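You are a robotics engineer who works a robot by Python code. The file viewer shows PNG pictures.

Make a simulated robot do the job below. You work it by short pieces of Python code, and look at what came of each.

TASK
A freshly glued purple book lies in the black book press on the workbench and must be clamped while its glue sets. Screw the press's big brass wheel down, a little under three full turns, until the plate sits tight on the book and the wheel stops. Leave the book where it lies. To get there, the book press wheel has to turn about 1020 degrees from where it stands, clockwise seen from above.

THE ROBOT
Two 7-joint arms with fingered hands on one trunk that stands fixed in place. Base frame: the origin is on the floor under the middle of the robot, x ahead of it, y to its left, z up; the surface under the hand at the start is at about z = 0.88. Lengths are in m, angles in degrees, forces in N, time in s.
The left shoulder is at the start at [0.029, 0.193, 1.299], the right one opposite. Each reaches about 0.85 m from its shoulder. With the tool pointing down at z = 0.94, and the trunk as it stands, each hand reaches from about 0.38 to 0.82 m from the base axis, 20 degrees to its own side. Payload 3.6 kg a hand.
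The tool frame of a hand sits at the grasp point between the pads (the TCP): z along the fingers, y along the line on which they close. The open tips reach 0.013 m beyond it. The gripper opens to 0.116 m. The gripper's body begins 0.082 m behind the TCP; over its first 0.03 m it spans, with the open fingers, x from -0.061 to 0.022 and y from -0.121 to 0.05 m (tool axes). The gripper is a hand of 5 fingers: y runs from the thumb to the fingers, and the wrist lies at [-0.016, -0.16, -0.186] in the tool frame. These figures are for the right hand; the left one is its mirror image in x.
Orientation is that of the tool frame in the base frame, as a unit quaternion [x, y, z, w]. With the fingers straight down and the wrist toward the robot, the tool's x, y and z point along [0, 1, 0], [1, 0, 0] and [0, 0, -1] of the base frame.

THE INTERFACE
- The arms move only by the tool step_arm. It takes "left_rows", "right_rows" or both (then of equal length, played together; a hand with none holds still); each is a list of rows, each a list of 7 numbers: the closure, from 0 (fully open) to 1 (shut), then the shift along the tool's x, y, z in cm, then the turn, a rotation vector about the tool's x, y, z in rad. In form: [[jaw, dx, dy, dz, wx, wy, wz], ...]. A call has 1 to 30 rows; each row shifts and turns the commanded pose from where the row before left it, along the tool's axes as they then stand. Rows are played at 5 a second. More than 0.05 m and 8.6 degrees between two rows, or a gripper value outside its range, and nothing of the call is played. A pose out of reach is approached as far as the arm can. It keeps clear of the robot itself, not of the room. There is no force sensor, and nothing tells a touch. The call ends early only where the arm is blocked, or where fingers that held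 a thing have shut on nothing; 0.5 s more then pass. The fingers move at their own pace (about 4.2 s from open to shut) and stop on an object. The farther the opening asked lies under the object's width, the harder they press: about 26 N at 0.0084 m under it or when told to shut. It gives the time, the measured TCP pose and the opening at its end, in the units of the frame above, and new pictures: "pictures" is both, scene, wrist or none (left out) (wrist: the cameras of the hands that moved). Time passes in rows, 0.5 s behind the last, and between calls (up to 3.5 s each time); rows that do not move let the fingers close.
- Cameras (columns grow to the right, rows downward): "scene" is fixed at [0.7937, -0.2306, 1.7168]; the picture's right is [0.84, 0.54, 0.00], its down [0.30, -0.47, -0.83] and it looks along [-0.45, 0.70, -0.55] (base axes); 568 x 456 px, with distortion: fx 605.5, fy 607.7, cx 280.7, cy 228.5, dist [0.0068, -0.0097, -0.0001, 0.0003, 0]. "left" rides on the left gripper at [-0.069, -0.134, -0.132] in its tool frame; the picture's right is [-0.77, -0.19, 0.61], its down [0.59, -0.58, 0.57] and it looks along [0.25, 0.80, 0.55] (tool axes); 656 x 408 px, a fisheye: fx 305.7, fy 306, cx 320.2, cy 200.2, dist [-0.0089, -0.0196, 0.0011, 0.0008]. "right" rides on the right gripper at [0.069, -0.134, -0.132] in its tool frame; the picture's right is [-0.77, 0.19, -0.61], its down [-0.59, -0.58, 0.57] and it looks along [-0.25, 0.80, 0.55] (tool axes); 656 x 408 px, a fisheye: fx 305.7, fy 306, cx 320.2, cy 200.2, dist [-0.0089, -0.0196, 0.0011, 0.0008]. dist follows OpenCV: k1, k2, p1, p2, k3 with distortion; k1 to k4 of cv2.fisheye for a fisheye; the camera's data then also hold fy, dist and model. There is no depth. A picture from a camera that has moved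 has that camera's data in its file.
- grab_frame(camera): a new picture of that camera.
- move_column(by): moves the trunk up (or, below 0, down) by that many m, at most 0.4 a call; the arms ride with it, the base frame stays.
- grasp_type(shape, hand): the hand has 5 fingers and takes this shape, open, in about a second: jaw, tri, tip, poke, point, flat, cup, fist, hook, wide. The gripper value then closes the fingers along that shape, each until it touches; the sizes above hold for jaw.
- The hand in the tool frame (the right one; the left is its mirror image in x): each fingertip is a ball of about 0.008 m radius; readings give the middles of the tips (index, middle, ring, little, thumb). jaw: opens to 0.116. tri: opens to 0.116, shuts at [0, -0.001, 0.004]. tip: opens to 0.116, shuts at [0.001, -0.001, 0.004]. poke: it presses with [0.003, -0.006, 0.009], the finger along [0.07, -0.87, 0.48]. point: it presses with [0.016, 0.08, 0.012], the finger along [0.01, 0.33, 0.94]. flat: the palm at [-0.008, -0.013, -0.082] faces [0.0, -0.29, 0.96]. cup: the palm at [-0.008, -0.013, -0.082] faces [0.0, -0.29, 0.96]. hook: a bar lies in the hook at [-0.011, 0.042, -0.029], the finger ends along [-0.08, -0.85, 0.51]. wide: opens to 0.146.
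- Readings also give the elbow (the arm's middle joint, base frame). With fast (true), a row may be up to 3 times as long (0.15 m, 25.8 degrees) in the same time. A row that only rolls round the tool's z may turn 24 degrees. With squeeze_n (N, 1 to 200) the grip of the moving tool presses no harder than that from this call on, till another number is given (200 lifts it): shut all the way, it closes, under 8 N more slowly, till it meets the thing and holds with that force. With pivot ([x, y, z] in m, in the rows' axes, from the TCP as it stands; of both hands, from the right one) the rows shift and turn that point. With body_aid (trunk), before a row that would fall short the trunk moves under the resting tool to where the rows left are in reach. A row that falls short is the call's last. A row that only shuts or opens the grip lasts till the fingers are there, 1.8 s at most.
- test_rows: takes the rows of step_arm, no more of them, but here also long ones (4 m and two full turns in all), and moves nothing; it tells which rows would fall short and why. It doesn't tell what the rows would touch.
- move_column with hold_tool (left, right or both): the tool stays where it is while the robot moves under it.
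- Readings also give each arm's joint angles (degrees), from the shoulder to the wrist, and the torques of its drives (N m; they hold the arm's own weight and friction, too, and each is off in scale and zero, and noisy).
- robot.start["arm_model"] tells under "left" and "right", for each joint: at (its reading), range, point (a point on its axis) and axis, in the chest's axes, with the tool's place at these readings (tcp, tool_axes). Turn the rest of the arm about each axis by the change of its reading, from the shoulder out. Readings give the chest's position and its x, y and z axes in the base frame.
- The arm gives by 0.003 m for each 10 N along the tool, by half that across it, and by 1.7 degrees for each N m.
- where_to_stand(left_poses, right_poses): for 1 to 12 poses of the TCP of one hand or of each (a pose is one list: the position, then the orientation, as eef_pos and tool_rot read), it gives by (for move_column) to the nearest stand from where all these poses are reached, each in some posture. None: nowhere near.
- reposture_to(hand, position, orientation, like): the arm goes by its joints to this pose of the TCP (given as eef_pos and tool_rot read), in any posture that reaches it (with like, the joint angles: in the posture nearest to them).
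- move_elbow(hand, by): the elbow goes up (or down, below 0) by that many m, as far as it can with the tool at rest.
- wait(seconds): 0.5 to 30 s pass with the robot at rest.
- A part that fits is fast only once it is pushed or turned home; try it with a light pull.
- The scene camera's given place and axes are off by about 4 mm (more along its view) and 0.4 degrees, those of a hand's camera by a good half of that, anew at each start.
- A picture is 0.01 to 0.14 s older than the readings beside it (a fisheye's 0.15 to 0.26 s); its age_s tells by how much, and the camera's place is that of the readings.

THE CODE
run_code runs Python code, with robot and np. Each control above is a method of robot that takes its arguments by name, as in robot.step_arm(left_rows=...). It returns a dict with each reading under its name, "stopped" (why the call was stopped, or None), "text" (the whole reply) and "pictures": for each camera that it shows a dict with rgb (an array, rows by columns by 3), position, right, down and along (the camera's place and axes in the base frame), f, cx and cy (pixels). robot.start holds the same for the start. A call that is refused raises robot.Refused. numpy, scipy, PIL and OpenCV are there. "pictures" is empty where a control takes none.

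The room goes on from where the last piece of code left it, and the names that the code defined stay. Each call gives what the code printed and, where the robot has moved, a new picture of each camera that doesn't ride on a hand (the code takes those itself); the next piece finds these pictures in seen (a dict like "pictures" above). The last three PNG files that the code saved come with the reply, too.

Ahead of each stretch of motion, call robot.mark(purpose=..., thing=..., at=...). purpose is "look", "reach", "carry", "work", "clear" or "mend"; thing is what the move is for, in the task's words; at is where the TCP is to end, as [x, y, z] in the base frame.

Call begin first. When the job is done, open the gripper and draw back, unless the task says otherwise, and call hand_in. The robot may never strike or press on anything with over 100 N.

Request:
begin()

```text
The code runs in /workdir/runs/start0.
time_s: 0.0
left_eef_pos: [0.3322, 0.3725, 1.3955]
left_tool_rot: [0.707, 0.707, 0.0, -0.001]
left_gripper_width: 0.1158
left_shape: jaw
left_fingertips: [[-0.0096, 0.0668, 0.0056], [0.0104, 0.0661, 0.005], [0.0281, 0.0664, 0.0003], [0.044, 0.0656, -0.0205], [0.0001, -0.0671, 0.0042]]
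left_joint angles: [-1.3, 94.3, 64.9, 115.1, 98.7, -101.1, 29.4]
left_joint torques: [3.84, 12.66, 4.55, -2.26, -0.67, 1.24, 0.02]
left_elbow: [0.0414, 0.5011, 1.3489]
right_eef_pos: [0.5161, 0.0614, 1.336]
right_tool_rot: [0.707, 0.707, -0.001, -0.001]
right_gripper_width: 0.1157
right_shape: jaw
right_fingertips: [[0.0091, 0.0657, 0.005], [-0.0103, 0.0658, 0.0044], [-0.0289, 0.0662, 0.0007], [-0.044, 0.0657, -0.0194], [-0.0003, -0.0674, 0.0037]]
right_joint angles: [107.9, 37.5, -59.6, 100.0, -114.9, 100.0, -99.6]
right_joint torques: [15.0, 3.97, 9.06, -1.58, -1.92, -0.1, 0.05]
right_elbow: [0.3366, -0.2325, 1.4425]
trunk travel left (down, up): [-0.492, 0.27]
chest position: [0.0103, 0.0014, 1.2999]
chest axes: [[0.9995, 0.0, -0.0329], [0.0, 1.0, -0.0002], [0.0329, 0.0002, 0.9995]]
at 0 s; pictures: scene
```

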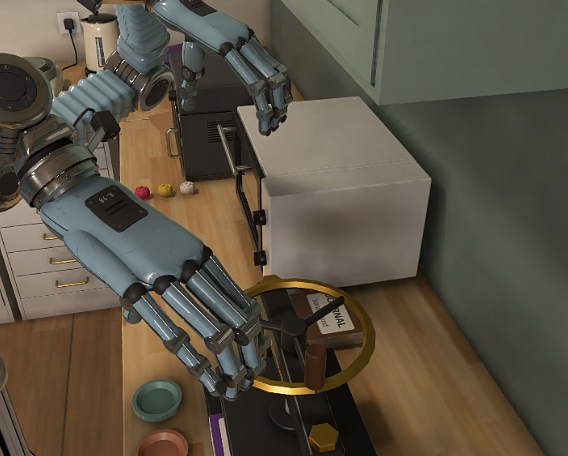

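```python
from PIL import Image
import json
print(robot.start.keys())
print(robot.start['arm_model'])
def save(p,name,s=2):
    im=Image.fromarray(p['rgb']); im=im.resize((im.width*s,im.height*s),Image.LANCZOS); im.save(name)
P={}
for c in ['scene','left','right']:
    r=robot.grab_frame(camera=c)
    p=r['pictures'][c]; P[c]=p
    print({k:v for k,v in p.items() if k!='rgb'})
    save(p,c+'0.png')
```

```text
dict_keys(['stopped', 'text', 'time_s', 'left_eef_pos', 'left_tool_rot', 'left_gripper_width', 'left_shape', 'left_fingertips', 'left_joint angles', 'left_joint torques', 'left_elbow', 'right_eef_pos', 'right_tool_rot', 'right_gripper_width', 'right_shape', 'right_fingertips', 'right_joint angles', 'right_joint torques', 'right_elbow', 'trunk travel left (down, up)', 'chest position', 'chest axes', 'pictures', 'arm_model'])
{'left': {'at': [-1.29, 94.31, 64.93, 115.14, 98.68, -101.08, 29.45], 'range': [[-66.0, 170.0], [-23.0, 147.0], [-147.0, 147.0], [2.0, 144.0], [-164.0, 164.0], [-115.0, 115.0], [-172.0, 172.0]], 'point': [[0.0199, 0.1244, 0.0001], [0.0194, 0.1924, 0.0001], [0.0189, 0.2857, 0.0071], [0.0308, 0.5016, 0.0497], [0.0733, 0.4826, 0.1343], [0.1524, 0.3881, 0.2866], [0.1944, 0.3881, 0.2511]], 'axis': [[0.0, -0.9553, -0.2957], [0.9997, 0.0067, -0.0214], [0.005, -0.9971, -0.0753], [0.8963, 0.0379, -0.4419], [-0.4036, 0.4827, -0.7772], [-0.317, -0.8707, -0.3762], [-0.7647, 0.0, 0.6443]], 'slides': [False, False, False, False, False, False, False], 'tcp': [0.3185, 0.3719, 0.1056], 'tool_axes': [[0.0002, 1.0, 0.0002], [0.9995, -0.0002, 0.0329], [0.0329, 0.0002, -0.9995]]}, 'right': {'at': [107.88, 37.46, -59.61, 100.0, -114.89, 100.04, -99.61], 'range': [[-66.0, 170.0], [-23.0, 147.0], [-147.0, 147.0], [2.0, 144.0], [-164.0, 164.0], [-115.0, 115.0], [-172.0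, 172.0]], 'point': [[0.0199, -0.1248, 0.0], [0.039, -0.1851, 0.0251], [0.1225, -0.2081, 0.0605], [0.3213, -0.2343, 0.152], [0.345, -0.1472, 0.1863], [0.3395, 0.043, 0.233], [0.3815, 0.043, 0.1976]], 'axis': [[0.0, -0.9554, 0.2954], [0.3072, -0.2811, -0.9092], [0.8927, -0.246, 0.3777], [-0.4318, -0.2269, 0.873], [-0.028, 0.9708, 0.2384], [-0.6361, 0.1667, -0.7534], [0.7642, 0.0008, -0.645]], 'slides': [False, False, False, False, False, False, False], 'tcp': [0.5055, 0.0594, 0.0519], 'tool_axes': [[-0.0008, 1.0, 0.0004], [0.9995, 0.0008, 0.032], [0.032, 0.0004, -0.9995]]}}
{'position': array([ 0.7937, -0.2306,  1.7168]), 'right': array([0.8425, 0.5387, 0.    ]), 'down': array([ 0.2983, -0.4665, -0.8327]), 'along': array([-0.4486,  0.7015, -0.5538]), 'f': 605.5, 'cx': 280.7, 'cy': 228.5, 'fy': 607.7, 'dist': array([ 0.0068, -0.0097, -0.0001,  0.0003,  0.    ]), 'model': 'radial', 'age_s': 0.036}
{'position': array([0.1982, 0.3035, 1.5264]), 'right': array([-0.187 , -0.7675, -0.6131]), 'down': array([-0.5763,  0.5912, -0.5643]), 'along': array([ 0.7955,  0.2477, -0.5529]), 'f': 305.7, 'cx': 320.2, 'cy': 200.2, 'fy': 306.0, 'dist': array([-0.0089, -0.0196,  0.0011,  0.0008]), 'model': 'fisheye', 'age_s': 0.188}
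{'position': array([0.3828, 0.1288, 1.4663]), 'right': array([ 0.1893, -0.77  ,  0.6094]), 'down': array([-0.5765, -0.5895, -0.5658]), 'along': array([ 0.7949, -0.2442, -0.5555]), 'f': 305.7, 'cx': 320.2, 'cy': 200.2, 'fy': 306.0, 'dist': array([-0.0089, -0.0196,  0.0011,  0.0008]), 'model': 'fisheye', 'age_s': 0.241}
at 0 s; pictures: scene0.png, left0.png, right0.png
```

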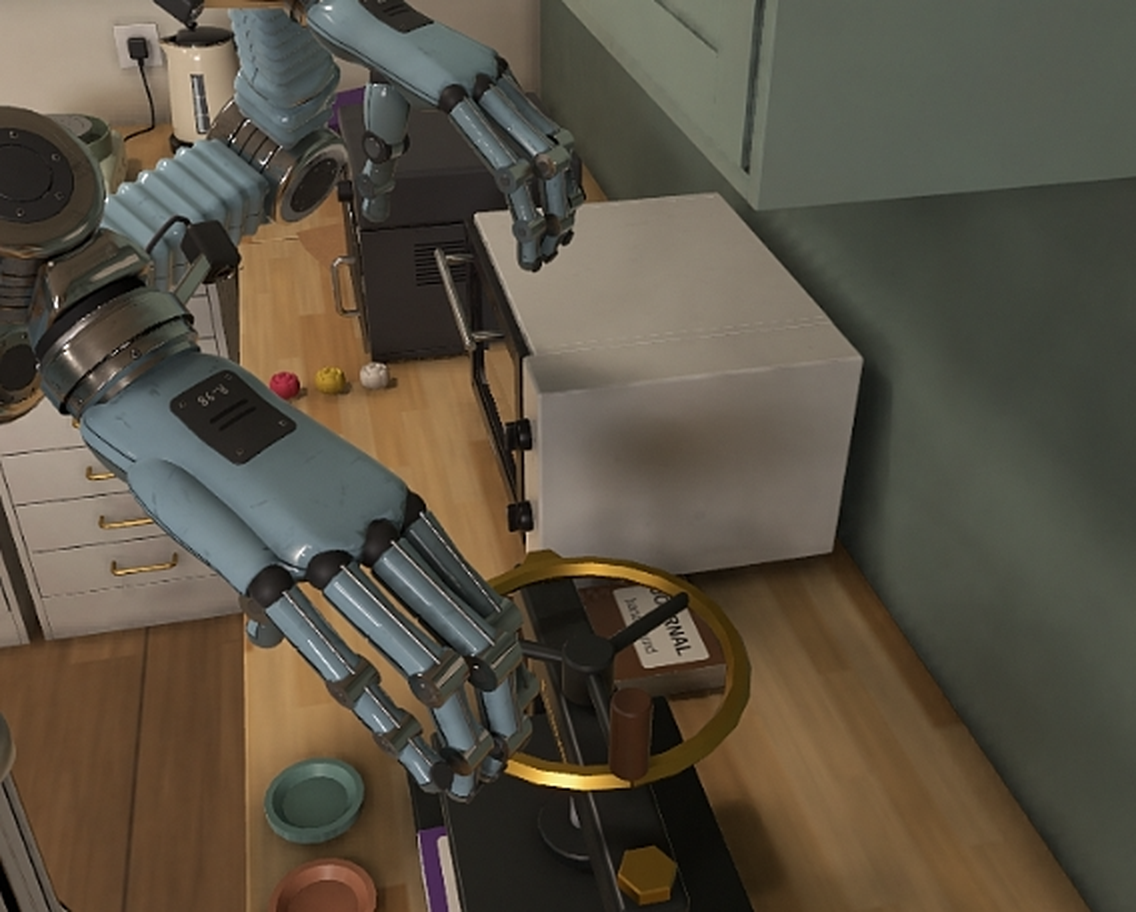

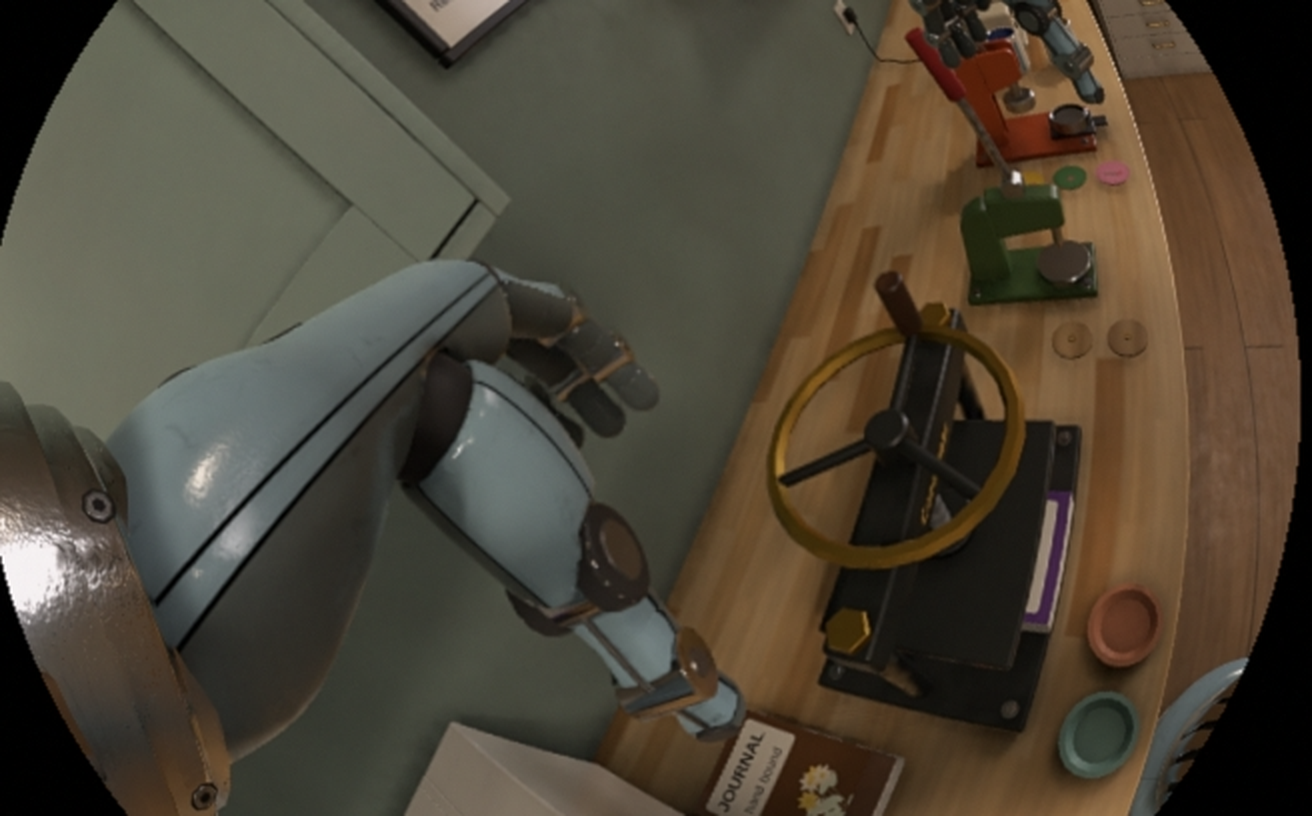

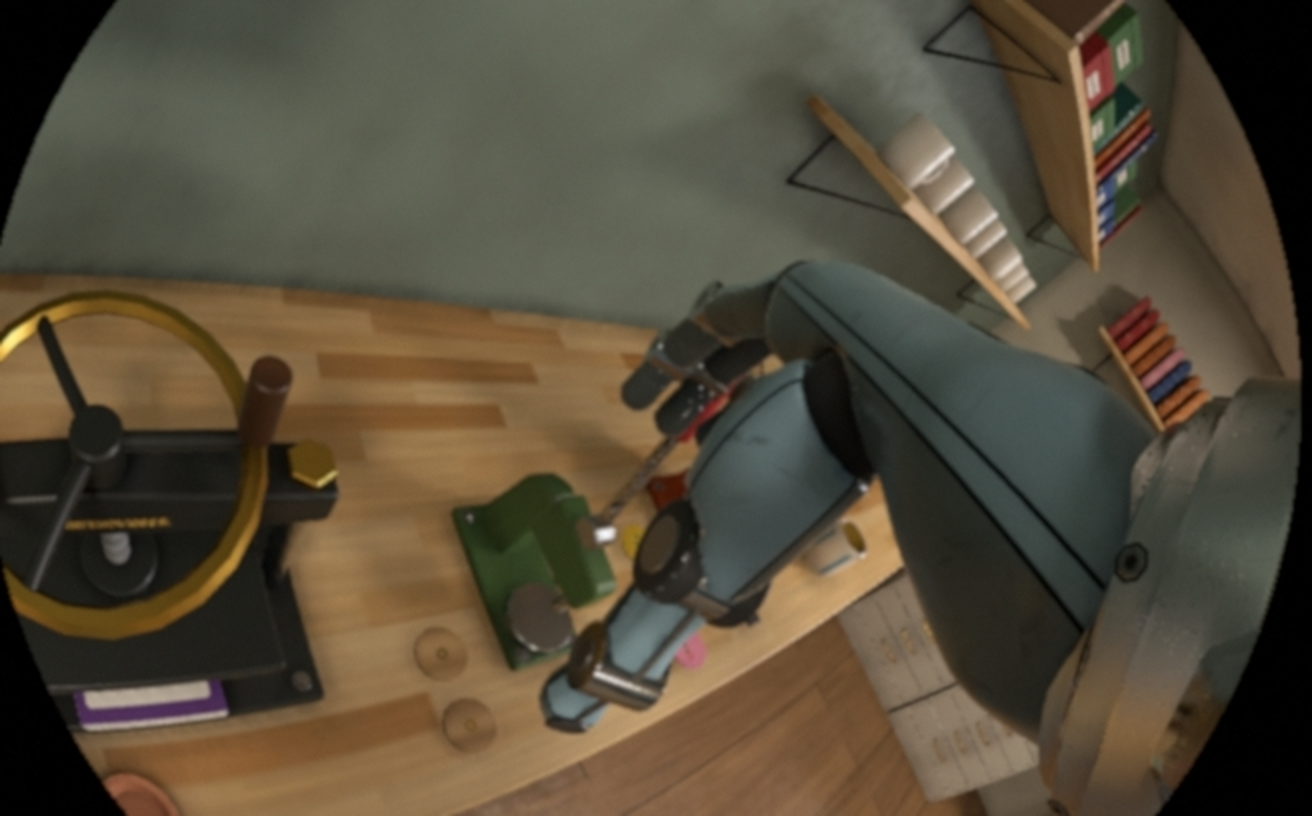

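```python
import cv2
from scipy.spatial.transform import Rotation as Rot
from scipy.optimize import least_squares
def Kd(p): return np.array([[p['f'],0,p['cx']],[0,p['fy'],p['cy']],[0,0,1.]]), np.array(p['dist'],float)
def Rc(p): return np.array([p['right'],p['down'],p['along']],float)
def ray(p,u,v):
    K,d=Kd(p); pt=np.array([[[u,v]]],float)
    n=(cv2.fisheye.undistortPoints(pt,K,d) if p['model']=='fisheye' else cv2.undistortPoints(pt,K,d))[0,0]
    r=Rc(p).T@np.array([n[0],n[1],1]); return np.array(p['position']),r/np.linalg.norm(r)
def proj(p,X):
    X=np.atleast_2d(np.array(X,float)); K,d=Kd(p); Xc=(X-p['position'])@Rc(p).T
    if p['model']=='fisheye':
        r=np.hypot(Xc[:,0],Xc[:,1]); th=np.arctan2(r,Xc[:,2]); td=th*(1+d[0]*th**2+d[1]*th**4+d[2]*th**6+d[3]*th**8)
        return np.c_[K[0,0]*td*Xc[:,0]/r+K[0,2],K[1,1]*td*Xc[:,1]/r+K[1,2]]
    return cv2.projectPoints(Xc.reshape(-1,1,3),np.zeros(3),np.zeros(3),K,d)[0].reshape(-1,2)
def tri(obs):
    A=np.zeros((3,3));b=np.zeros(3);rs=[]
    for p,u,v in obs:
        o,d=ray(p,u,v);M=np.eye(3)-np.outer(d,d);A+=M;b+=M@o;rs.append((o,M))
    X=np.linalg.solve(A,b);return X,[round(float(np.linalg.norm(M@(X-o))),4) for o,M in rs]
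def onz(p,u,v,z):
    o,d=ray(p,u,v);return o+d*(z-o[2])/d[2]
from PIL import ImageDraw
def crop(p,box,name,s=6,pts=None,gamma=0.7):
    a=(255*(p['rgb']/255.)**gamma).astype(np.uint8)
    im=Image.fromarray(a).crop(box); im=im.resize((im.width*s,im.height*s),Image.BICUBIC); dr=ImageDraw.Draw(im)
    for x in range((box[0]//20+1)*20,box[2],20):
        X=(x-box[0]+.5)*s; dr.line([X,0,X,10],fill='white'); dr.text((X+2,10),str(x),fill='white')
    for y in range((box[1]//20+1)*20,box[3],20):
        Y=(y-box[1]+.5)*s; dr.line([0,Y,10,Y],fill='white'); dr.text((12,Y),str(y),fill='white')
    if pts is not None:
        for u,v in pts:
            X=(u-box[0]+.5)*s;Y=(v-box[1]+.5)*s; dr.ellipse([X-1.5,Y-1.5,X+1.5,Y+1.5],fill='cyan')
    im.save(name)
crop(P['scene'],(200,260,400,456),'a.png',5)
crop(P['left'],(370,120,570,320),'b.png',5)
crop(P['right'],(0,130,200,330),'c.png',5)
```

```text
at 0 s; pictures: a.png, b.png, c.png
```

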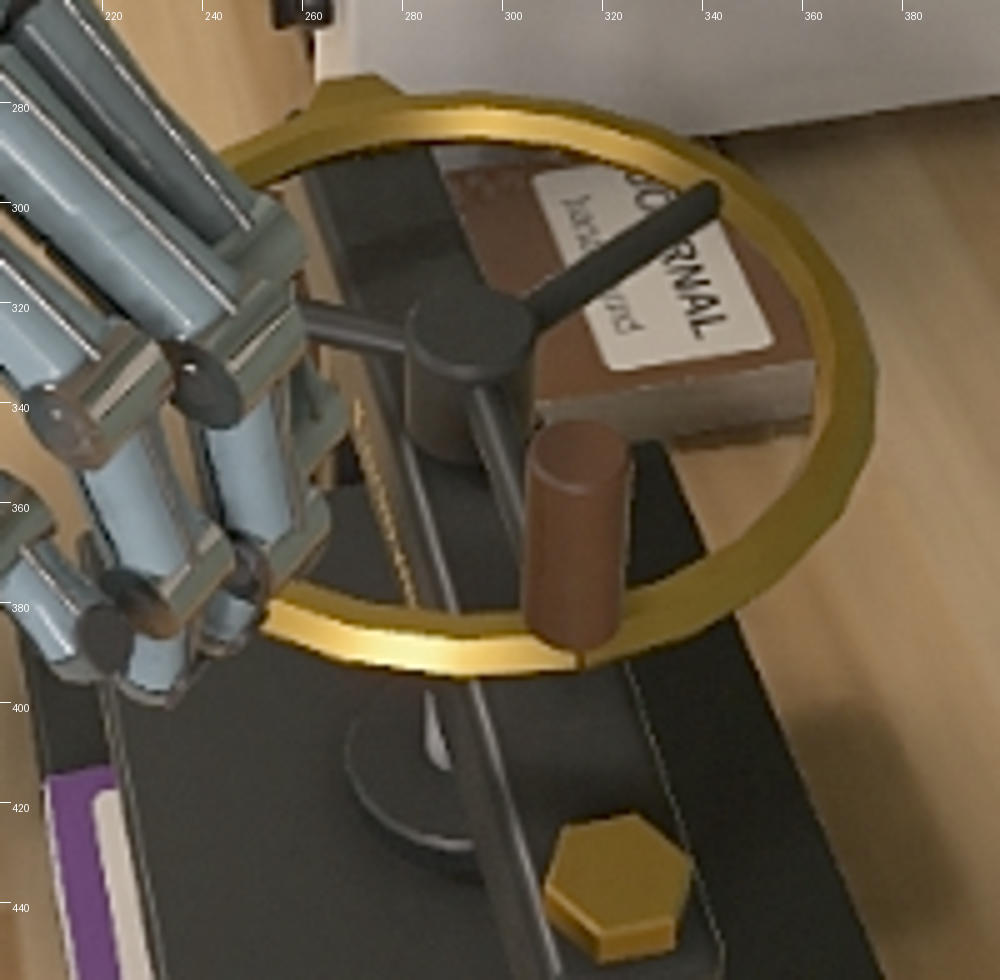

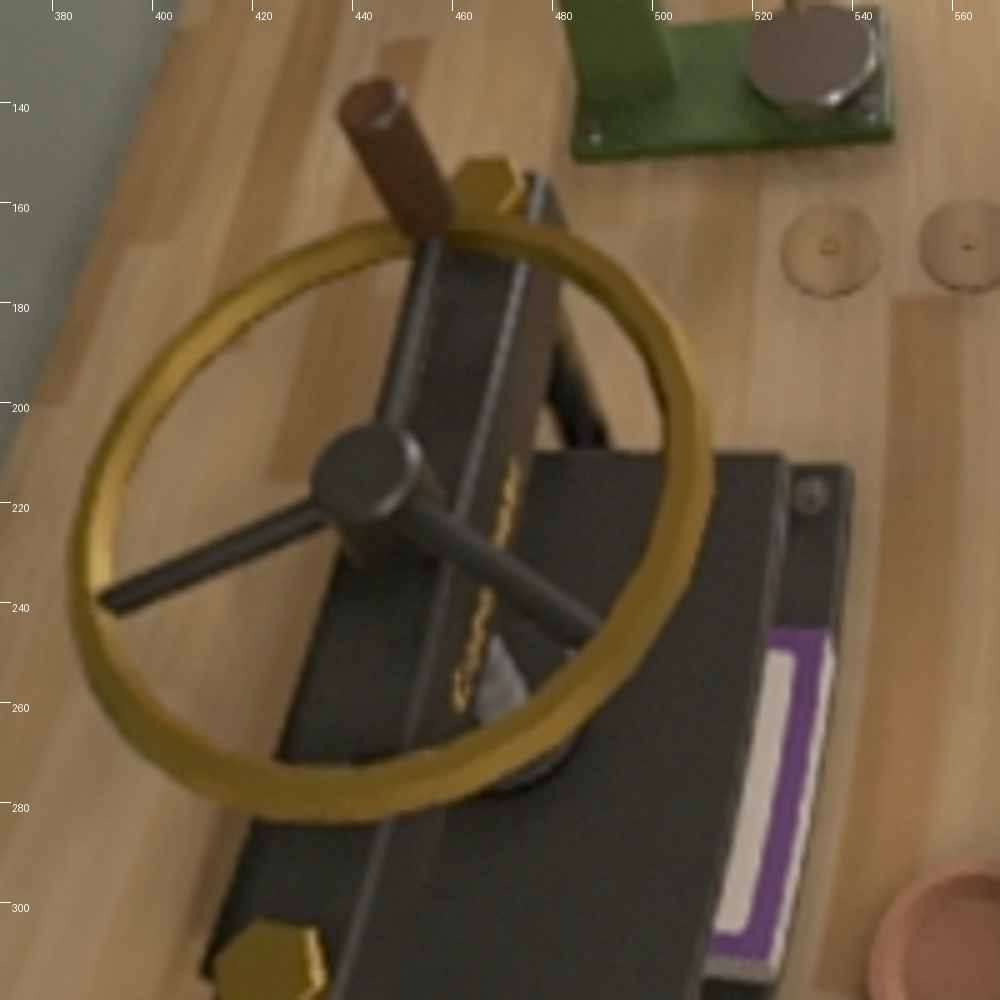

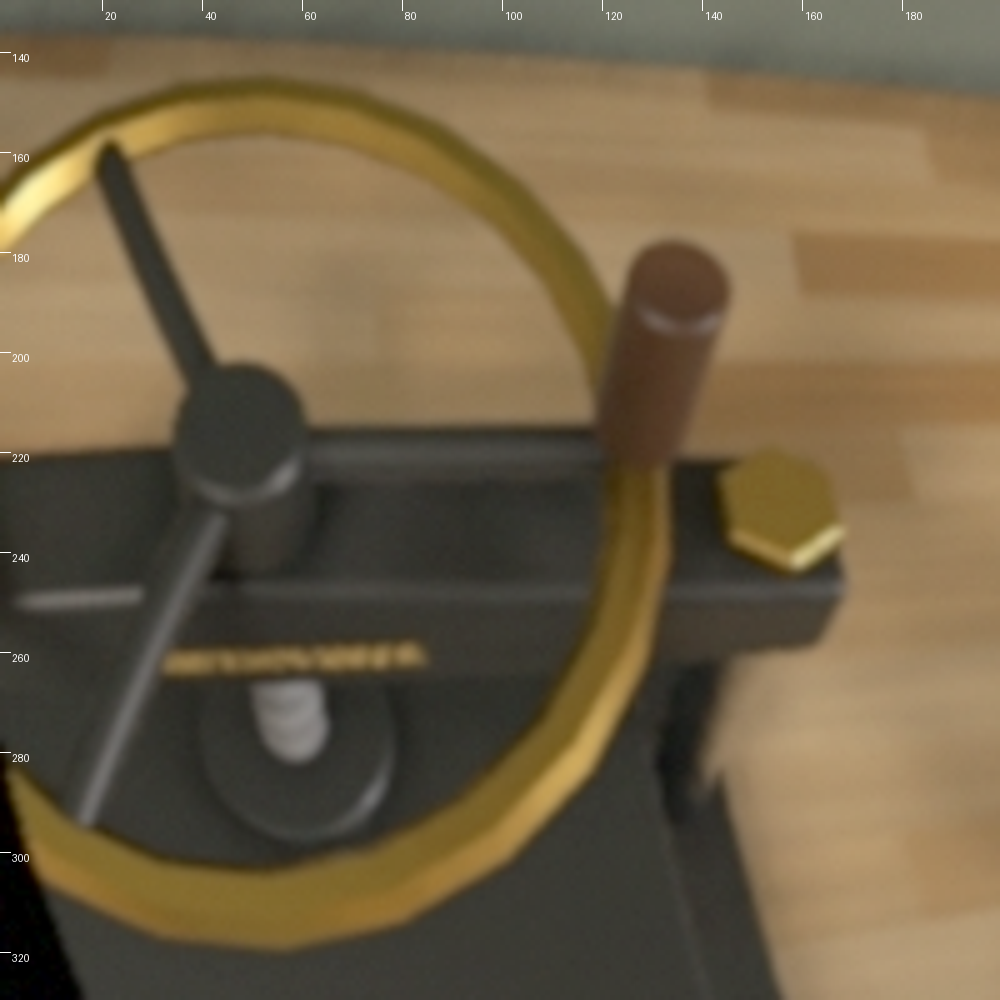

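```python
np.set_printoptions(precision=4,suppress=True,linewidth=160)
S=lambda x,y:(P['scene'],200+x/5-.5,260+y/5-.5)
L=lambda x,y:(P['left'],370+x/5-.5,120+y/5-.5)
Rr=lambda x,y:(P['right'],0+x/5-.5,130+y/5-.5)
feat={'hub':[S(470,331),L(366,471),Rr(240,431)],'htop':[S(579,457),L(372,104),Rr(678,286)],'nutR':[S(619,873),L(487,185),Rr(781,503)],
'hbot':[S(572,612),L(421,215),Rr(640,430)],'spoke1':[S(712,198),L(103,604),Rr(110,152)]}
for k,o in feat.items():
    print(k,*tri(o),'| SL',tri(o[:2])[0],'SR',tri([o[0],o[2]])[0],'LR',tri(o[1:])[0])
print('book corner',tri([L(830,628),(P['right'],226/2,714/2)]))
print('base corner',tri([L(850,466),(P['right'],323/2,694/2)]))
print('plate corner',tri([L(783,455),(P['right'],284/2,664/2)]))
```

```text
hub [0.4902 0.28   1.1699] [0.0027, 0.0021, 0.0016] | SL [0.4892 0.2804 1.1695] SR [0.4902 0.2771 1.1724] LR [0.4932 0.2817 1.1667]
htop [0.5603 0.2109 1.2212] [0.0025, 0.0014, 0.0012] | SL [0.5604 0.2103 1.2209] SR [0.5599 0.2104 1.2208] LR [0.5604 0.2118 1.2223]
nutR [0.592  0.1792 1.1318] [0.0022, 0.0007, 0.0023] | SL [0.592  0.1779 1.1316] SR [0.5919 0.1798 1.1307] LR [0.5891 0.1803 1.1363]
hbot [0.5606 0.2118 1.1695] [0.0029, 0.0032, 0.0004] | SL [0.5605 0.212  1.1694] SR [0.5596 0.2102 1.1697] LR [0.5632 0.213  1.1677]
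spoke1 [0.515  0.3701 1.1622] [0.0027, 0.0029, 0.0019] | SL [0.5138 0.3709 1.1622] SR [0.5148 0.3656 1.1651] LR [0.5193 0.3734 1.1575]
book corner (array([0.4556, 0.1497, 0.9453]), [0.0011, 0.0011])
base corner (array([0.5282, 0.084 , 0.9106]), [0.0012, 0.0012])
plate corner (array([0.5123, 0.1277, 0.9854]), [0.0003, 0.0003])
at 0 s; pictures: none, as the robot has not moved
```

```python
print('cabinet corner',tri([(P['scene'],758/2,208/2),(P['left'],510/2,201/2)]))
print('oven top back corner',tri([(P['scene'],862/2,358/2),(P['left'],453/2,722/2)]))
for uv in [(540,392),(475,213),(716,193)]: print(onz(P['scene'],uv[0]/2,uv[1]/2,1.14))
C=np.array([0.4905,0.2805]); H0=np.array([0.5604,0.2112]); RAD=np.linalg.norm(H0-C); TH0=np.arctan2(*(H0-C)[::-1]); print(RAD,np.degrees(TH0))
R0=Rot.from_matrix(np.array([[0,1,0],[1,0,0],[0,0,-1.]]).T)
def Ryaw(y,t=0): return Rot.from_euler('z',y,degrees=True)*R0*Rot.from_euler('x',t,degrees=True)
def mkrows(p,R,wps):
    rows=[]
    for j,q,Q in wps:
        d=R.inv().apply(np.array(q)-p)*100; w=(R.inv()*Q).as_rotvec()
        rows.append([float(j),*map(float,d),*map(float,w)]); p=np.array(q,float);R=Q
    return rows
st=robot.start
for hand,yaws in [('right',[20,45,70]),('left',[0,-30,-60])]:
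    p=np.array(st[hand+'_eef_pos']);R=Rot.from_quat(st[hand+'_tool_rot'])
    for y in yaws:
        Q=Ryaw(y)
        w=[(0,[*H0,1.27],Q),(0,[*H0,1.195],Q)]+[(1,[*(C+RAD*np.array([np.cos(TH0-a),np.sin(TH0-a)])),1.195],Q) for a in np.radians(np.arange(15,361,15))]
        try:
            r=robot.test_rows(**{hand+'_rows':mkrows(p,R,w)}); print(hand,y,r['text'])
        except robot.Refused as e: print(hand,y,'refused',e)
```

```text
cabinet corner (array([0.5383, 0.3749, 1.4541]), [0.0002, 0.0002])
oven top back corner (array([0.4843, 0.7936, 1.1471]), [0.0004, 0.0004])
[0.2507 0.5814 1.14  ]
[-0.0544  0.8981  1.14  ]
[0.1661 1.117  1.14  ]
0.09843017829913754 -44.75303696257376
right 20 right hand would fall short: row 15, 16, 17, 18, 19, 20 (row 15: the arm would meet the robot's body; short by 0.017 m and 0.0 degrees; another posture of the arm reaches the last pose; with body_aid the robot looks for a place from which the rows are in reach)
right fingertips at the last pose, as now bent (base frame): [[0.62, 0.241, 1.189], [0.627, 0.223, 1.189], [0.633, 0.206, 1.194], [0.638, 0.191, 1.214], [0.498, 0.186, 1.19]]
right 45 every row is in reach
right fingertips at the last pose, as now bent (base frame): [[0.602, 0.263, 1.189], [0.615, 0.249, 1.189], [0.628, 0.236, 1.194], [0.639, 0.225, 1.214], [0.514, 0.162, 1.19]]
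right 70 right hand would fall short: row 1, 2, 3, 4, 17, 18, 19, 20, 21, 22, 23, 24, 25, 26 (row 1: joint 7 at its end (1 is at the shoulder); short by 0.023 m and 10.0 degrees; another posture of the arm reaches the last pose; with body_aid the robot looks for a place from which the rows are in reach)
right fingertips at the last pose, as now bent (base frame): [[0.575, 0.275, 1.189], [0.593, 0.268, 1.189], [0.61, 0.262, 1.194], [0.625, 0.256, 1.214], [0.538, 0.146, 1.19]]
left 0 every row is in reach
left fingertips at the last pose, as now bent (base frame): [[0.626, 0.201, 1.19], [0.626, 0.22, 1.19], [0.626, 0.238, 1.195], [0.626, 0.254, 1.215], [0.493, 0.21, 1.191]]
left -30 every row is in reach
left fingertips at the last pose, as now bent (base frame): [[0.613, 0.17, 1.19], [0.622, 0.186, 1.19], [0.631, 0.202, 1.195], [0.639, 0.216, 1.215], [0.502, 0.244, 1.191]]
left -60 every row is in reach
left fingertips at the last pose, as now bent (base frame): [[0.585, 0.149, 1.19], [0.602, 0.158, 1.19], [0.617, 0.167, 1.195], [0.631, 0.175, 1.215], [0.527, 0.269, 1.191]]
at 0 s; pictures: scene
```

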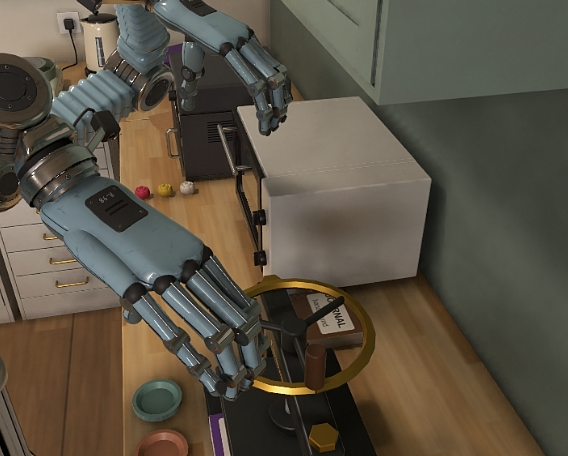

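```python
def fk(hand,q,rd=st):
    m=st['arm_model'][hand]; pts=[np.array(x) for x in m['point']]; ax=[np.array(x) for x in m['axis']]
    tcp=np.array(m['tcp']); T=np.array(m['tool_axes']).T
    for i in range(7):
        Rj=Rot.from_rotvec(ax[i]/np.linalg.norm(ax[i])*np.radians(q[i]-m['at'][i])).as_matrix()
        for k in range(i+1,7): pts[k]=pts[i]+Rj@(pts[k]-pts[i]); ax[k]=Rj@ax[k]
        tcp=pts[i]+Rj@(tcp-pts[i]); T=Rj@T
    A=np.array(rd['chest axes']).T; c=np.array(rd['chest position'])
    return c+A@tcp,A@T,[c+A@x for x in pts],[A@x for x in ax]
def jac(hand,q,rd=st):
    t,T,pts,ax=fk(hand,q,rd); return np.array([np.r_[np.cross(a,t-x),a] for x,a in zip(pts,ax)]).T
def ik(hand,q,p,R):
    q=np.array(q,float)
    for _ in range(200):
        t,T,_,_=fk(hand,q); e=np.r_[p-t,(R*Rot.from_matrix(T).inv()).as_rotvec()]
        if np.linalg.norm(e)<1e-5:break
        dq=np.degrees(np.linalg.pinv(jac(hand,q))@e); q+=dq*min(1,3/np.abs(dq).max())
    return q
cab=np.array([0.5383,0.3749,1.4541]); nrm=np.array([.7071,.7071,0])
for y in [0,-15,-30]:
    q=st['left_joint angles']; print('yaw',y)
    for a in range(0,361,15):
        p=np.r_[C+RAD*np.array([np.cos(TH0-np.radians(a)),np.sin(TH0-np.radians(a))]),1.195]
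        q=ik('left',q,p,Ryaw(y)); _,_,pts,_=fk('left',q)
        if a%45==0: print(a,q.round(0),'elbow',pts[3].round(2),'wrist',pts[5].round(3),'cab',np.hypot((pts[5]-cab)@nrm,pts[5][2]-cab[2]).round(3))
    p=np.array(st['left_eef_pos']);R=Rot.from_quat(st['left_tool_rot']);Q=Ryaw(y)
    w=[(0,[*H0,1.195],Q)]+[(1,[*(C+0.11*np.array([np.cos(TH0-a),np.sin(TH0-a)])),1.195-a*0.0016],Q) for a in np.radians(np.arange(1,30)*36.5)]
    print(robot.test_rows(left_rows=mkrows(p,R,w))['text'][:300])
```

```text
yaw 0
0 [-40. 147.  39. 110.  71. -32.  80.] elbow [0.18 0.37 1.51] wrist [0.4   0.227 1.381] cab 0.215
45 [-33. 142.  40. 127.  64. -42.  92.] elbow [0.15 0.38 1.51] wrist [0.331 0.198 1.381] cab 0.281
90 [-23. 125.  35. 141.  64. -52.  86.] elbow [0.09 0.44 1.48] wrist [0.261 0.227 1.381] cab 0.309
135 [-19.  96.  38. 143.  69. -67.  58.] elbow [0.03 0.5  1.35] wrist [0.232 0.296 1.381] cab 0.282
180 [-21.  89.  39. 131.  73. -64.  40.] elbow [0.02 0.51 1.31] wrist [0.261 0.366 1.381] cab 0.215
225 [-15. 107.  20. 114.  80. -44.  37.] elbow [0.06 0.49 1.39] wrist [0.33  0.395 1.381] cab 0.152
270 [-34. 135.  23. 101.  93. -21.  43.] elbow [0.14 0.42 1.49] wrist [0.4   0.367 1.381] cab 0.127
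315 [-38. 149.  26. 100.  88. -19.  61.] elbow [0.18 0.36 1.51] wrist [0.429 0.297 1.381] cab 0.151
360 [-34. 152.  29. 110.  72. -26.  84.] elbow [0.18 0.34 1.53] wrist [0.4   0.227 1.381] cab 0.215
left hand would fall short: row 4, 14, 24 (row 4: joint 1, 4 at its end (1 is at the shoulder); short by 0.009 m and 0.0 degrees; another posture of the arm reaches the last pose; with body_aid the robot looks for a place from which the rows are in reach)
left fingertips at the last pose, as now ben
yaw -15
0 [-40. 144.  35. 106.  91. -18.  47.] elbow [0.17 0.38 1.5 ] wrist [0.41  0.268 1.381] cab 0.181
45 [-31. 137.  34. 124.  70. -27.  69.] elbow [0.14 0.4  1.5 ] wrist [0.34  0.239 1.381] cab 0.247
90 [-17. 116.  28. 138.  72. -42.  59.] elbow [0.07 0.47 1.44] wrist [0.271 0.268 1.381] cab 0.275
135 [-19.  88.  39. 137.  81. -61.  32.] elbow [0.02 0.51 1.31] wrist [0.242 0.337 1.381] cab 0.247
180 [-19.  86.  39. 124.  87. -60.  13.] elbow [0.01 0.51 1.29] wrist [0.27  0.407 1.381] cab 0.182
225 [ -4. 101.  12. 107.  99. -45.   5.] elbow [0.06 0.5  1.36] wrist [0.34  0.436 1.381] cab 0.121
270 [ 38.  86. -20. 100.  85. -57.   9.] elbow [0.14 0.49 1.31] wrist [0.409 0.408 1.381] cab 0.1
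315 [ 50.  76. -27. 101.  73. -63.  20.] elbow [0.2  0.47 1.29] wrist [0.439 0.338 1.381] cab 0.121
360 [ 53.  73. -30. 113.  65. -69.  35.] elbow [0.21 0.46 1.29] wrist [0.41  0.268 1.381] cab 0.181
every row is in reach
left fingertips at the last pose, as now bent (base frame): [[0.653, 0.211, 1.161], [0.658, 0.229, 1.161], [0.662, 0.246, 1.166], [0.667, 0.262, 1.186], [0.527, 0.254, 1.162]]
yaw -30
0 [-51. 139.  46.  98. 130. -21.  -9.] elbow [0.17 0.41 1.47] wrist [0.43  0.305 1.381] cab 0.145
45 [-27. 139.  24. 118. 116. -12.  13.] elbow [0.13 0.4  1.51] wrist [0.36  0.276 1.381] cab 0.209
90 [  3. 130.  -4. 133. 108. -15.  15.] elbow [0.06 0.43 1.5 ] wrist [0.291 0.305 1.381] cab 0.236
135 [ 44. 129. -48. 133. 131. -22. -20.] elbow [-0.    0.45  1.47] wrist [0.262 0.374 1.381] cab 0.209
180 [ 53. 124. -60. 118. 141. -32. -38.] elbow [0.01 0.47 1.45] wrist [0.29  0.444 1.381] cab 0.146
225 [ 54. 109. -55. 101. 132. -41. -34.] elbow [0.07 0.49 1.4 ] wrist [0.36  0.473 1.381] cab 0.092
270 [ 62.  94. -54.  91. 117. -47. -23.] elbow [0.14 0.48 1.36] wrist [0.429 0.445 1.381] cab 0.078
315 [ 69.  86. -58.  93. 104. -47.  -7.] elbow [0.19 0.47 1.36] wrist [0.458 0.375 1.381] cab 0.092
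360 [ 73.  85. -60. 107.  90. -45.  13.] elbow [0.19 0.47 1.36] wrist [0.43  0.305 1.381] cab 0.145
every row is in reach
left fingertips at the last pose, as now bent (base frame): [[0.644, 0.195, 1.161], [0.654, 0.212, 1.161], [0.663, 0.228, 1.166], [0.67, 0.241, 1.186], [0.533, 0.27, 1.162]]
at 0 s; pictures: scene
```

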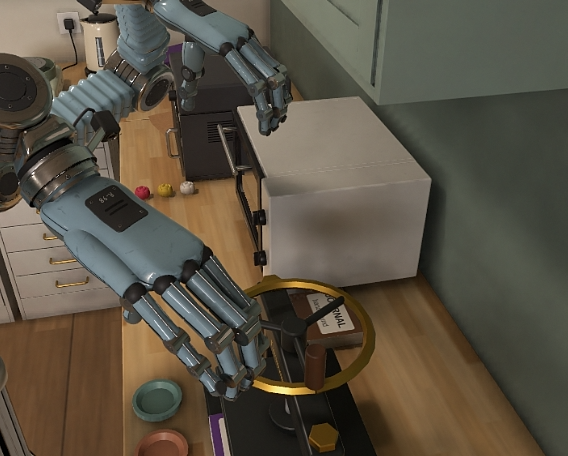

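```python
names=['scene','left','right']
def adj(p,x):
    q=dict(p); Rr_=Rot.from_rotvec(x[3:]).as_matrix()
    q['position']=p['position']+x[:3]
    for k in ['right','down','along']: q[k]=Rr_@p[k]
    return q
idx={id(P[n]):i for i,n in enumerate(names)}
F={k:feat[k] for k in ['hub','htop','nutR']}
F['green']=[(P['scene'],314/2-.5,796/2-.5),(P['left'],1098/2-.5,735/2-.5)]
F['d1']=[L(829,248),(P['right'],441/2-.5,653/2-.5)]
F['d2']=[L(967,243),(P['right'],469/2-.5,725/2-.5)]
F['disc']=[L(810,56),(P['right'],539/2-.5,617/2-.5)]
F['screw']=[L(810,496),(P['right'],302/2-.5,681/2-.5)]
keys=list(F)
def res(x):
    cams=[adj(P[n],x[6*i:6*i+6]) for i,n in enumerate(names)]; r=[]
    for j,k in enumerate(keys):
        X=x[18+3*j:21+3*j]
        for p,u,v in F[k]: r+=list((proj(cams[idx[id(p)]],X)[0]-[u,v])/(0.5 if j<3 else 0.9))
    for i,s in enumerate([1,.6,.6]): r+=list(x[6*i:6*i+3]/(0.003*s))+list(x[6*i+3:6*i+6]/np.radians(0.3*s))
    return np.array(r)
x0=np.r_[np.zeros(18),np.concatenate([tri(F[k])[0] for k in keys])]
so=least_squares(res,x0,x_scale=0.001); print(so.cost); cov=np.linalg.inv(so.jac.T@so.jac)
for j,k in enumerate(keys): print(k,so.x[18+3*j:21+3*j],np.sqrt(np.diag(cov))[18+3*j:21+3*j])
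CX={n:so.x[6*i:6*i+6] for i,n in enumerate(names)}; print(CX)
PA={n:adj(P[n],CX[n]) for n in names}
hub=so.x[18:21]; ht=so.x[21:24]
def circ(c,r,z,n=60): a=np.linspace(0,2*np.pi,n,endpoint=False); return np.c_[c[0]+r*np.cos(a),c[1]+r*np.sin(a),np.full(n,z)]
rr=np.linalg.norm((ht-hub)[:2]); print(rr)
M=np.r_[circ(hub,rr,hub[2]-0.008,90),circ(hub,0.016,hub[2],24),circ(ht,0.012,ht[2],20),circ(ht,0.012,ht[2]-0.05,20)]
crop(P['scene'],(200,260,400,456),'a.png',5,proj(PA['scene'],M))
crop(P['left'],(370,120,570,320),'b.png',5,proj(PA['left'],M))
crop(P['right'],(0,130,200,330),'c.png',5,proj(PA['right'],M))
```

```text
5.395744971858792
hub [0.494  0.2827 1.1644] [0.002  0.0018 0.0031]
htop [0.5648 0.2124 1.2169] [0.0022 0.0016 0.0025]
nutR [0.5965 0.1807 1.1269] [0.0023 0.0017 0.0029]
green [0.2393 0.256  0.8928] [0.0025 0.0024 0.0063]
d1 [ 0.6427 -0.0033  0.8866] [0.0073 0.0047 0.013 ]
d2 [ 0.5858 -0.059   0.8872] [0.0061 0.0058 0.0129]
disc [ 0.7332 -0.0825  0.9072] [0.0114 0.0076 0.0158]
screw [0.5316 0.1065 0.9028] [0.0042 0.0027 0.0098]
{'scene': array([ 0.0011,  0.0012, -0.0011, -0.0004, -0.0043, -0.0059]), 'left': array([-0.0001,  0.0006, -0.0006,  0.0004,  0.0016,  0.0023]), 'right': array([-0.0003, -0.0011,  0.001 ,  0.    , -0.0005, -0.0009])}
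0.0997236315264076
at 0 s; pictures: a.png, b.png, c.png
```

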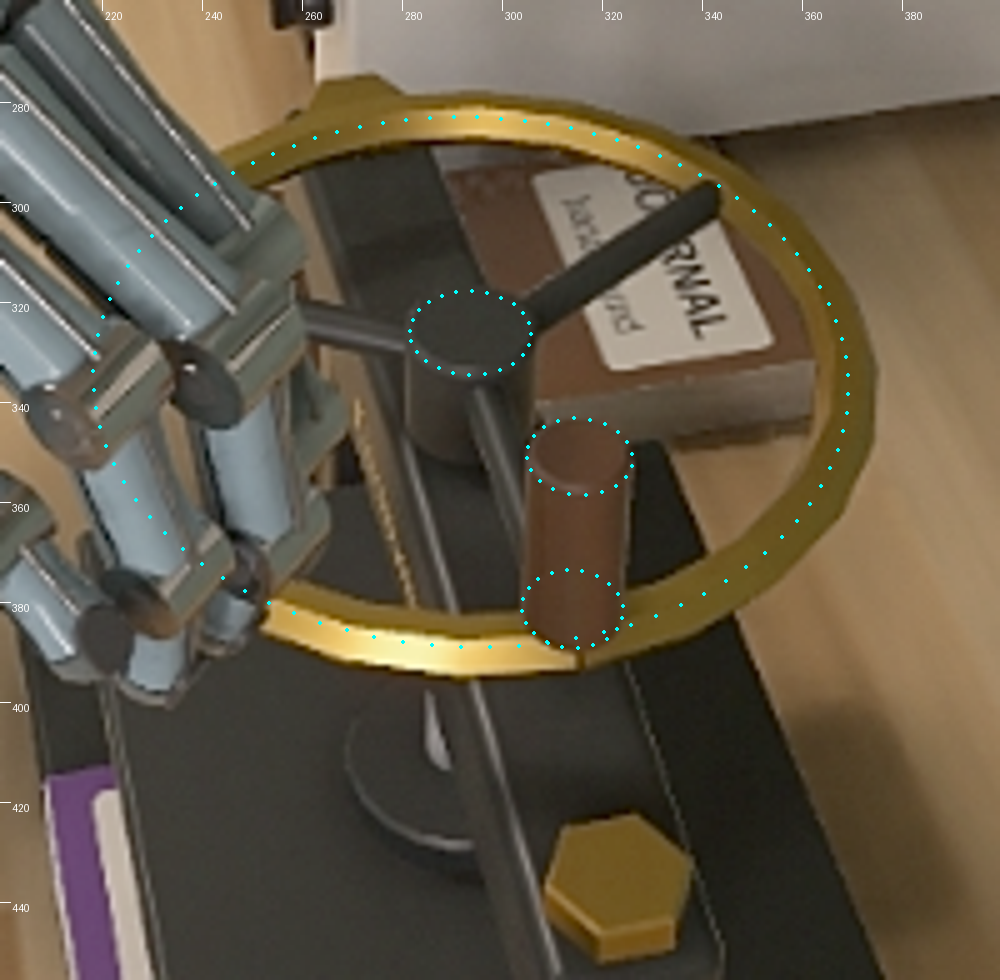

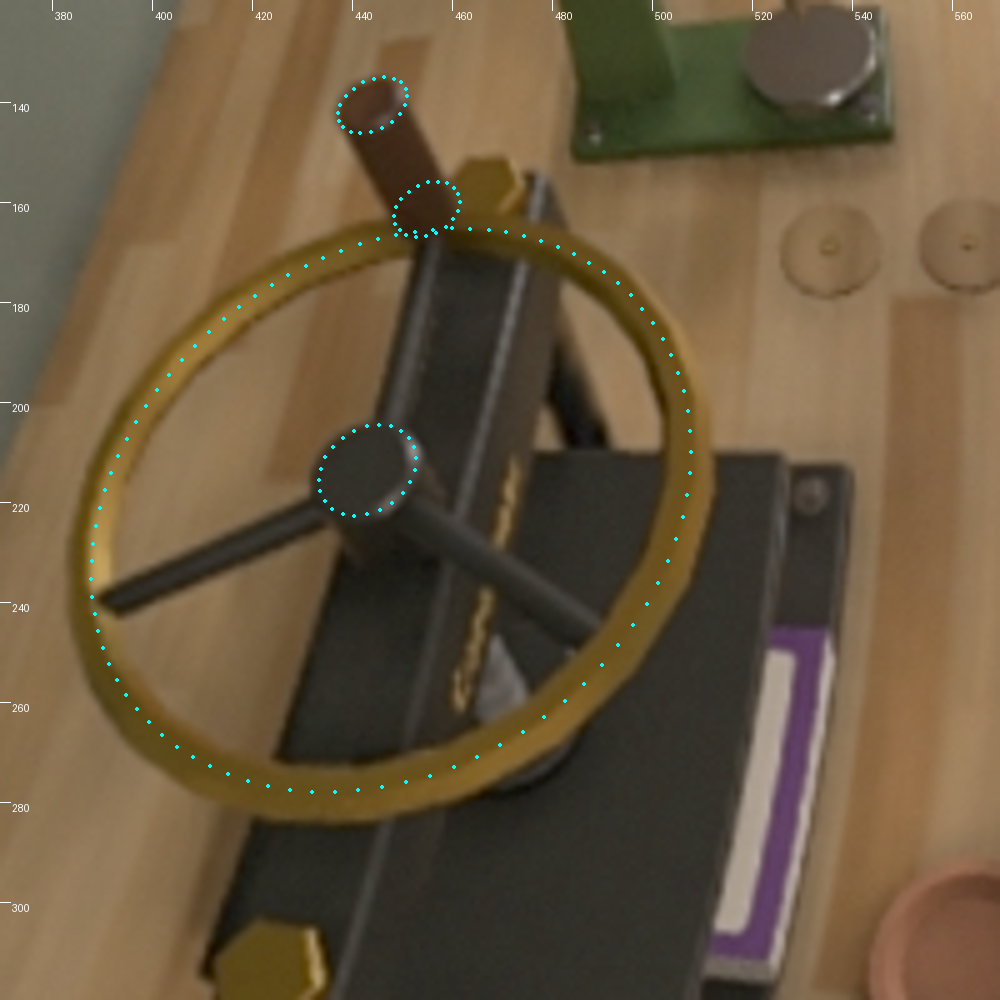

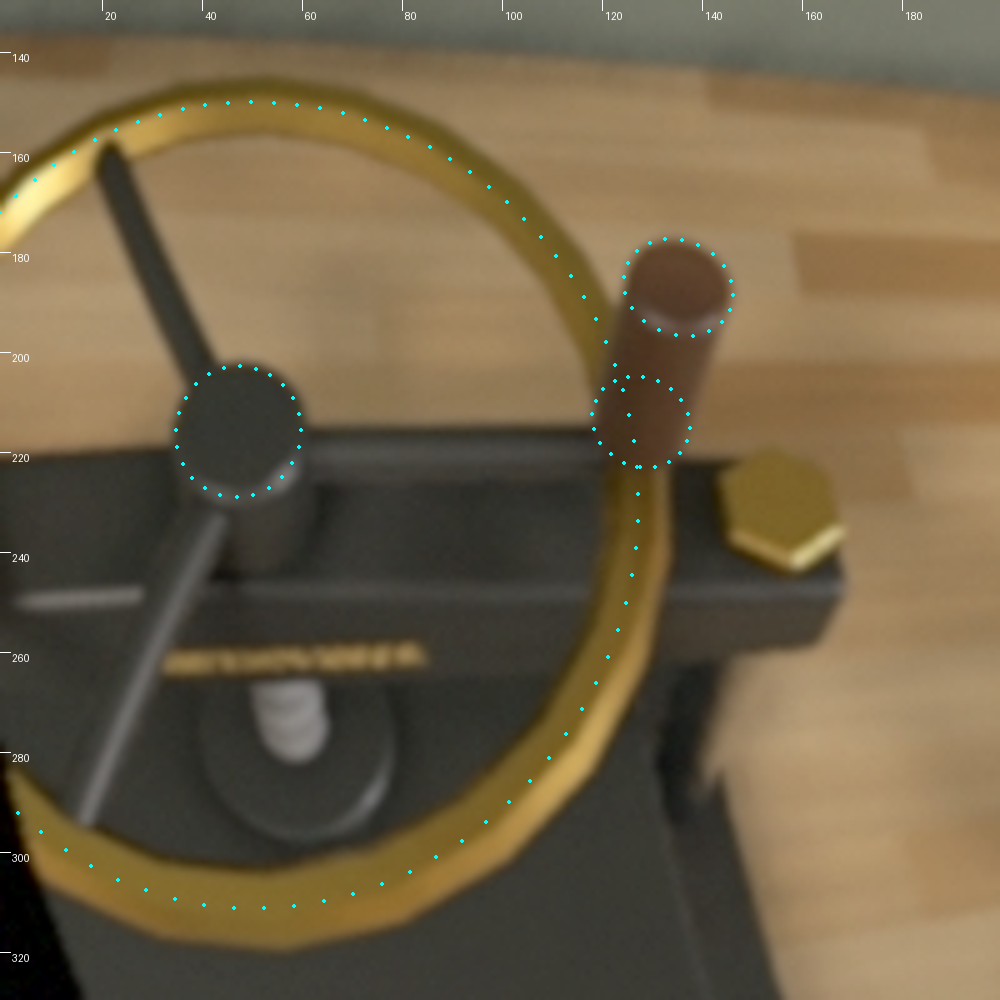

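```python
from scipy.spatial.transform import Slerp
C=hub[:2].copy(); RAD=0.0998; TH0=np.arctan2(*(ht-hub)[1::-1]); H0=C+RAD*np.array([np.cos(TH0),np.sin(TH0)])
Q=Ryaw(-15)
cp=np.array(st['left_eef_pos']); cR=Rot.from_quat(st['left_tool_rot'])
LOG=[]
def go(w,**kw):
    global cp,cR,last
    r=robot.step_arm(left_rows=mkrows(cp,cR,w),**kw); cp=np.array(w[-1][1],float); cR=w[-1][2]; last=r; LOG.append((cp.copy(),r))
    print('stopped',r['stopped'],'t',r['time_s'])
    print('cmd',cp,'meas',r['left_eef_pos'],'err mm',(np.array(r['left_eef_pos'])-cp)*1e3,'rot err deg',np.degrees((Rot.from_quat(r['left_tool_rot'])*cR.inv()).as_rotvec()))
    for k in ['left_gripper_width','left_fingertips','left_joint angles','left_joint torques','left_elbow','chest position','right_eef_pos']: print(k,np.array(r[k]).tolist())
    return r
goal=np.r_[H0,1.245]
sl=Slerp([0,1],Rot.concatenate([cR,Q])); n=13
p0=cp.copy(); mid=np.r_[0.53,0.225,1.31]
w=[]
for i in range(1,n+1):
    s=0.5-0.5*np.cos(np.pi*i/n); w.append((0.4*i/n,(1-s)**2*p0+2*s*(1-s)*mid+s*s*goal,sl(s)))
print(np.linalg.norm(np.array(mkrows(cp,cR,w))[:,1:4],axis=1))
t=robot.test_rows(left_rows=mkrows(cp,cR,w))['text']; print(t)
if t.startswith('every'):
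    robot.mark(purpose='reach',thing="handle of the book press wheel",at=[float(H0[0]),float(H0[1]),1.19])
    r=go(w,pictures='both')
    P1={c:robot.grab_frame(camera=c)['pictures'][c] for c in names}
    crop(P1['left'],(260,130,560,408),'b.png',4,proj(P1['left'],M))
    crop(P1['right'],(0,80,260,330),'c.png',4,proj(adj(P1['right'],CX['right']),M))
```

```text
[0.7545 2.1691 3.3181 4.0789 4.3976 4.2952 3.8573 3.2096 2.4862 1.7947 1.1914 0.6775 0.2199]
every row is in reach
left fingertips at the last pose, as now bent (base frame): [[0.626, 0.186, 1.24], [0.631, 0.204, 1.24], [0.636, 0.222, 1.245], [0.64, 0.237, 1.265], [0.5, 0.229, 1.241]]
stopped None t 3.1
cmd [0.5648 0.2124 1.245 ] meas [0.563, 0.2114, 1.2461] err mm [-1.8113 -0.9569  1.1   ] rot err deg [ 0.1607 -0.0212  0.0463]
left_gripper_width 0.0673
left_fingertips [[-0.0083, 0.0401, 0.0053], [0.01, 0.0423, 0.0031], [0.0264, 0.0439, -0.0014], [0.0445, 0.0454, -0.0172], [0.0, -0.0425, 0.0052]]
left_joint angles [-38.8, 140.8, 42.2, 102.3, 103.4, -27.6, 32.9]
left_joint torques [11.1, 1.93, 5.8, -4.47, -0.36, 1.2, 0.08]
left_elbow [0.1594, 0.3897, 1.5008]
chest position [0.0104, 0.0013, 1.2997]
right_eef_pos [0.5163, 0.0616, 1.3358]
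at 3 s; pictures: scene, b.png, c.png
```

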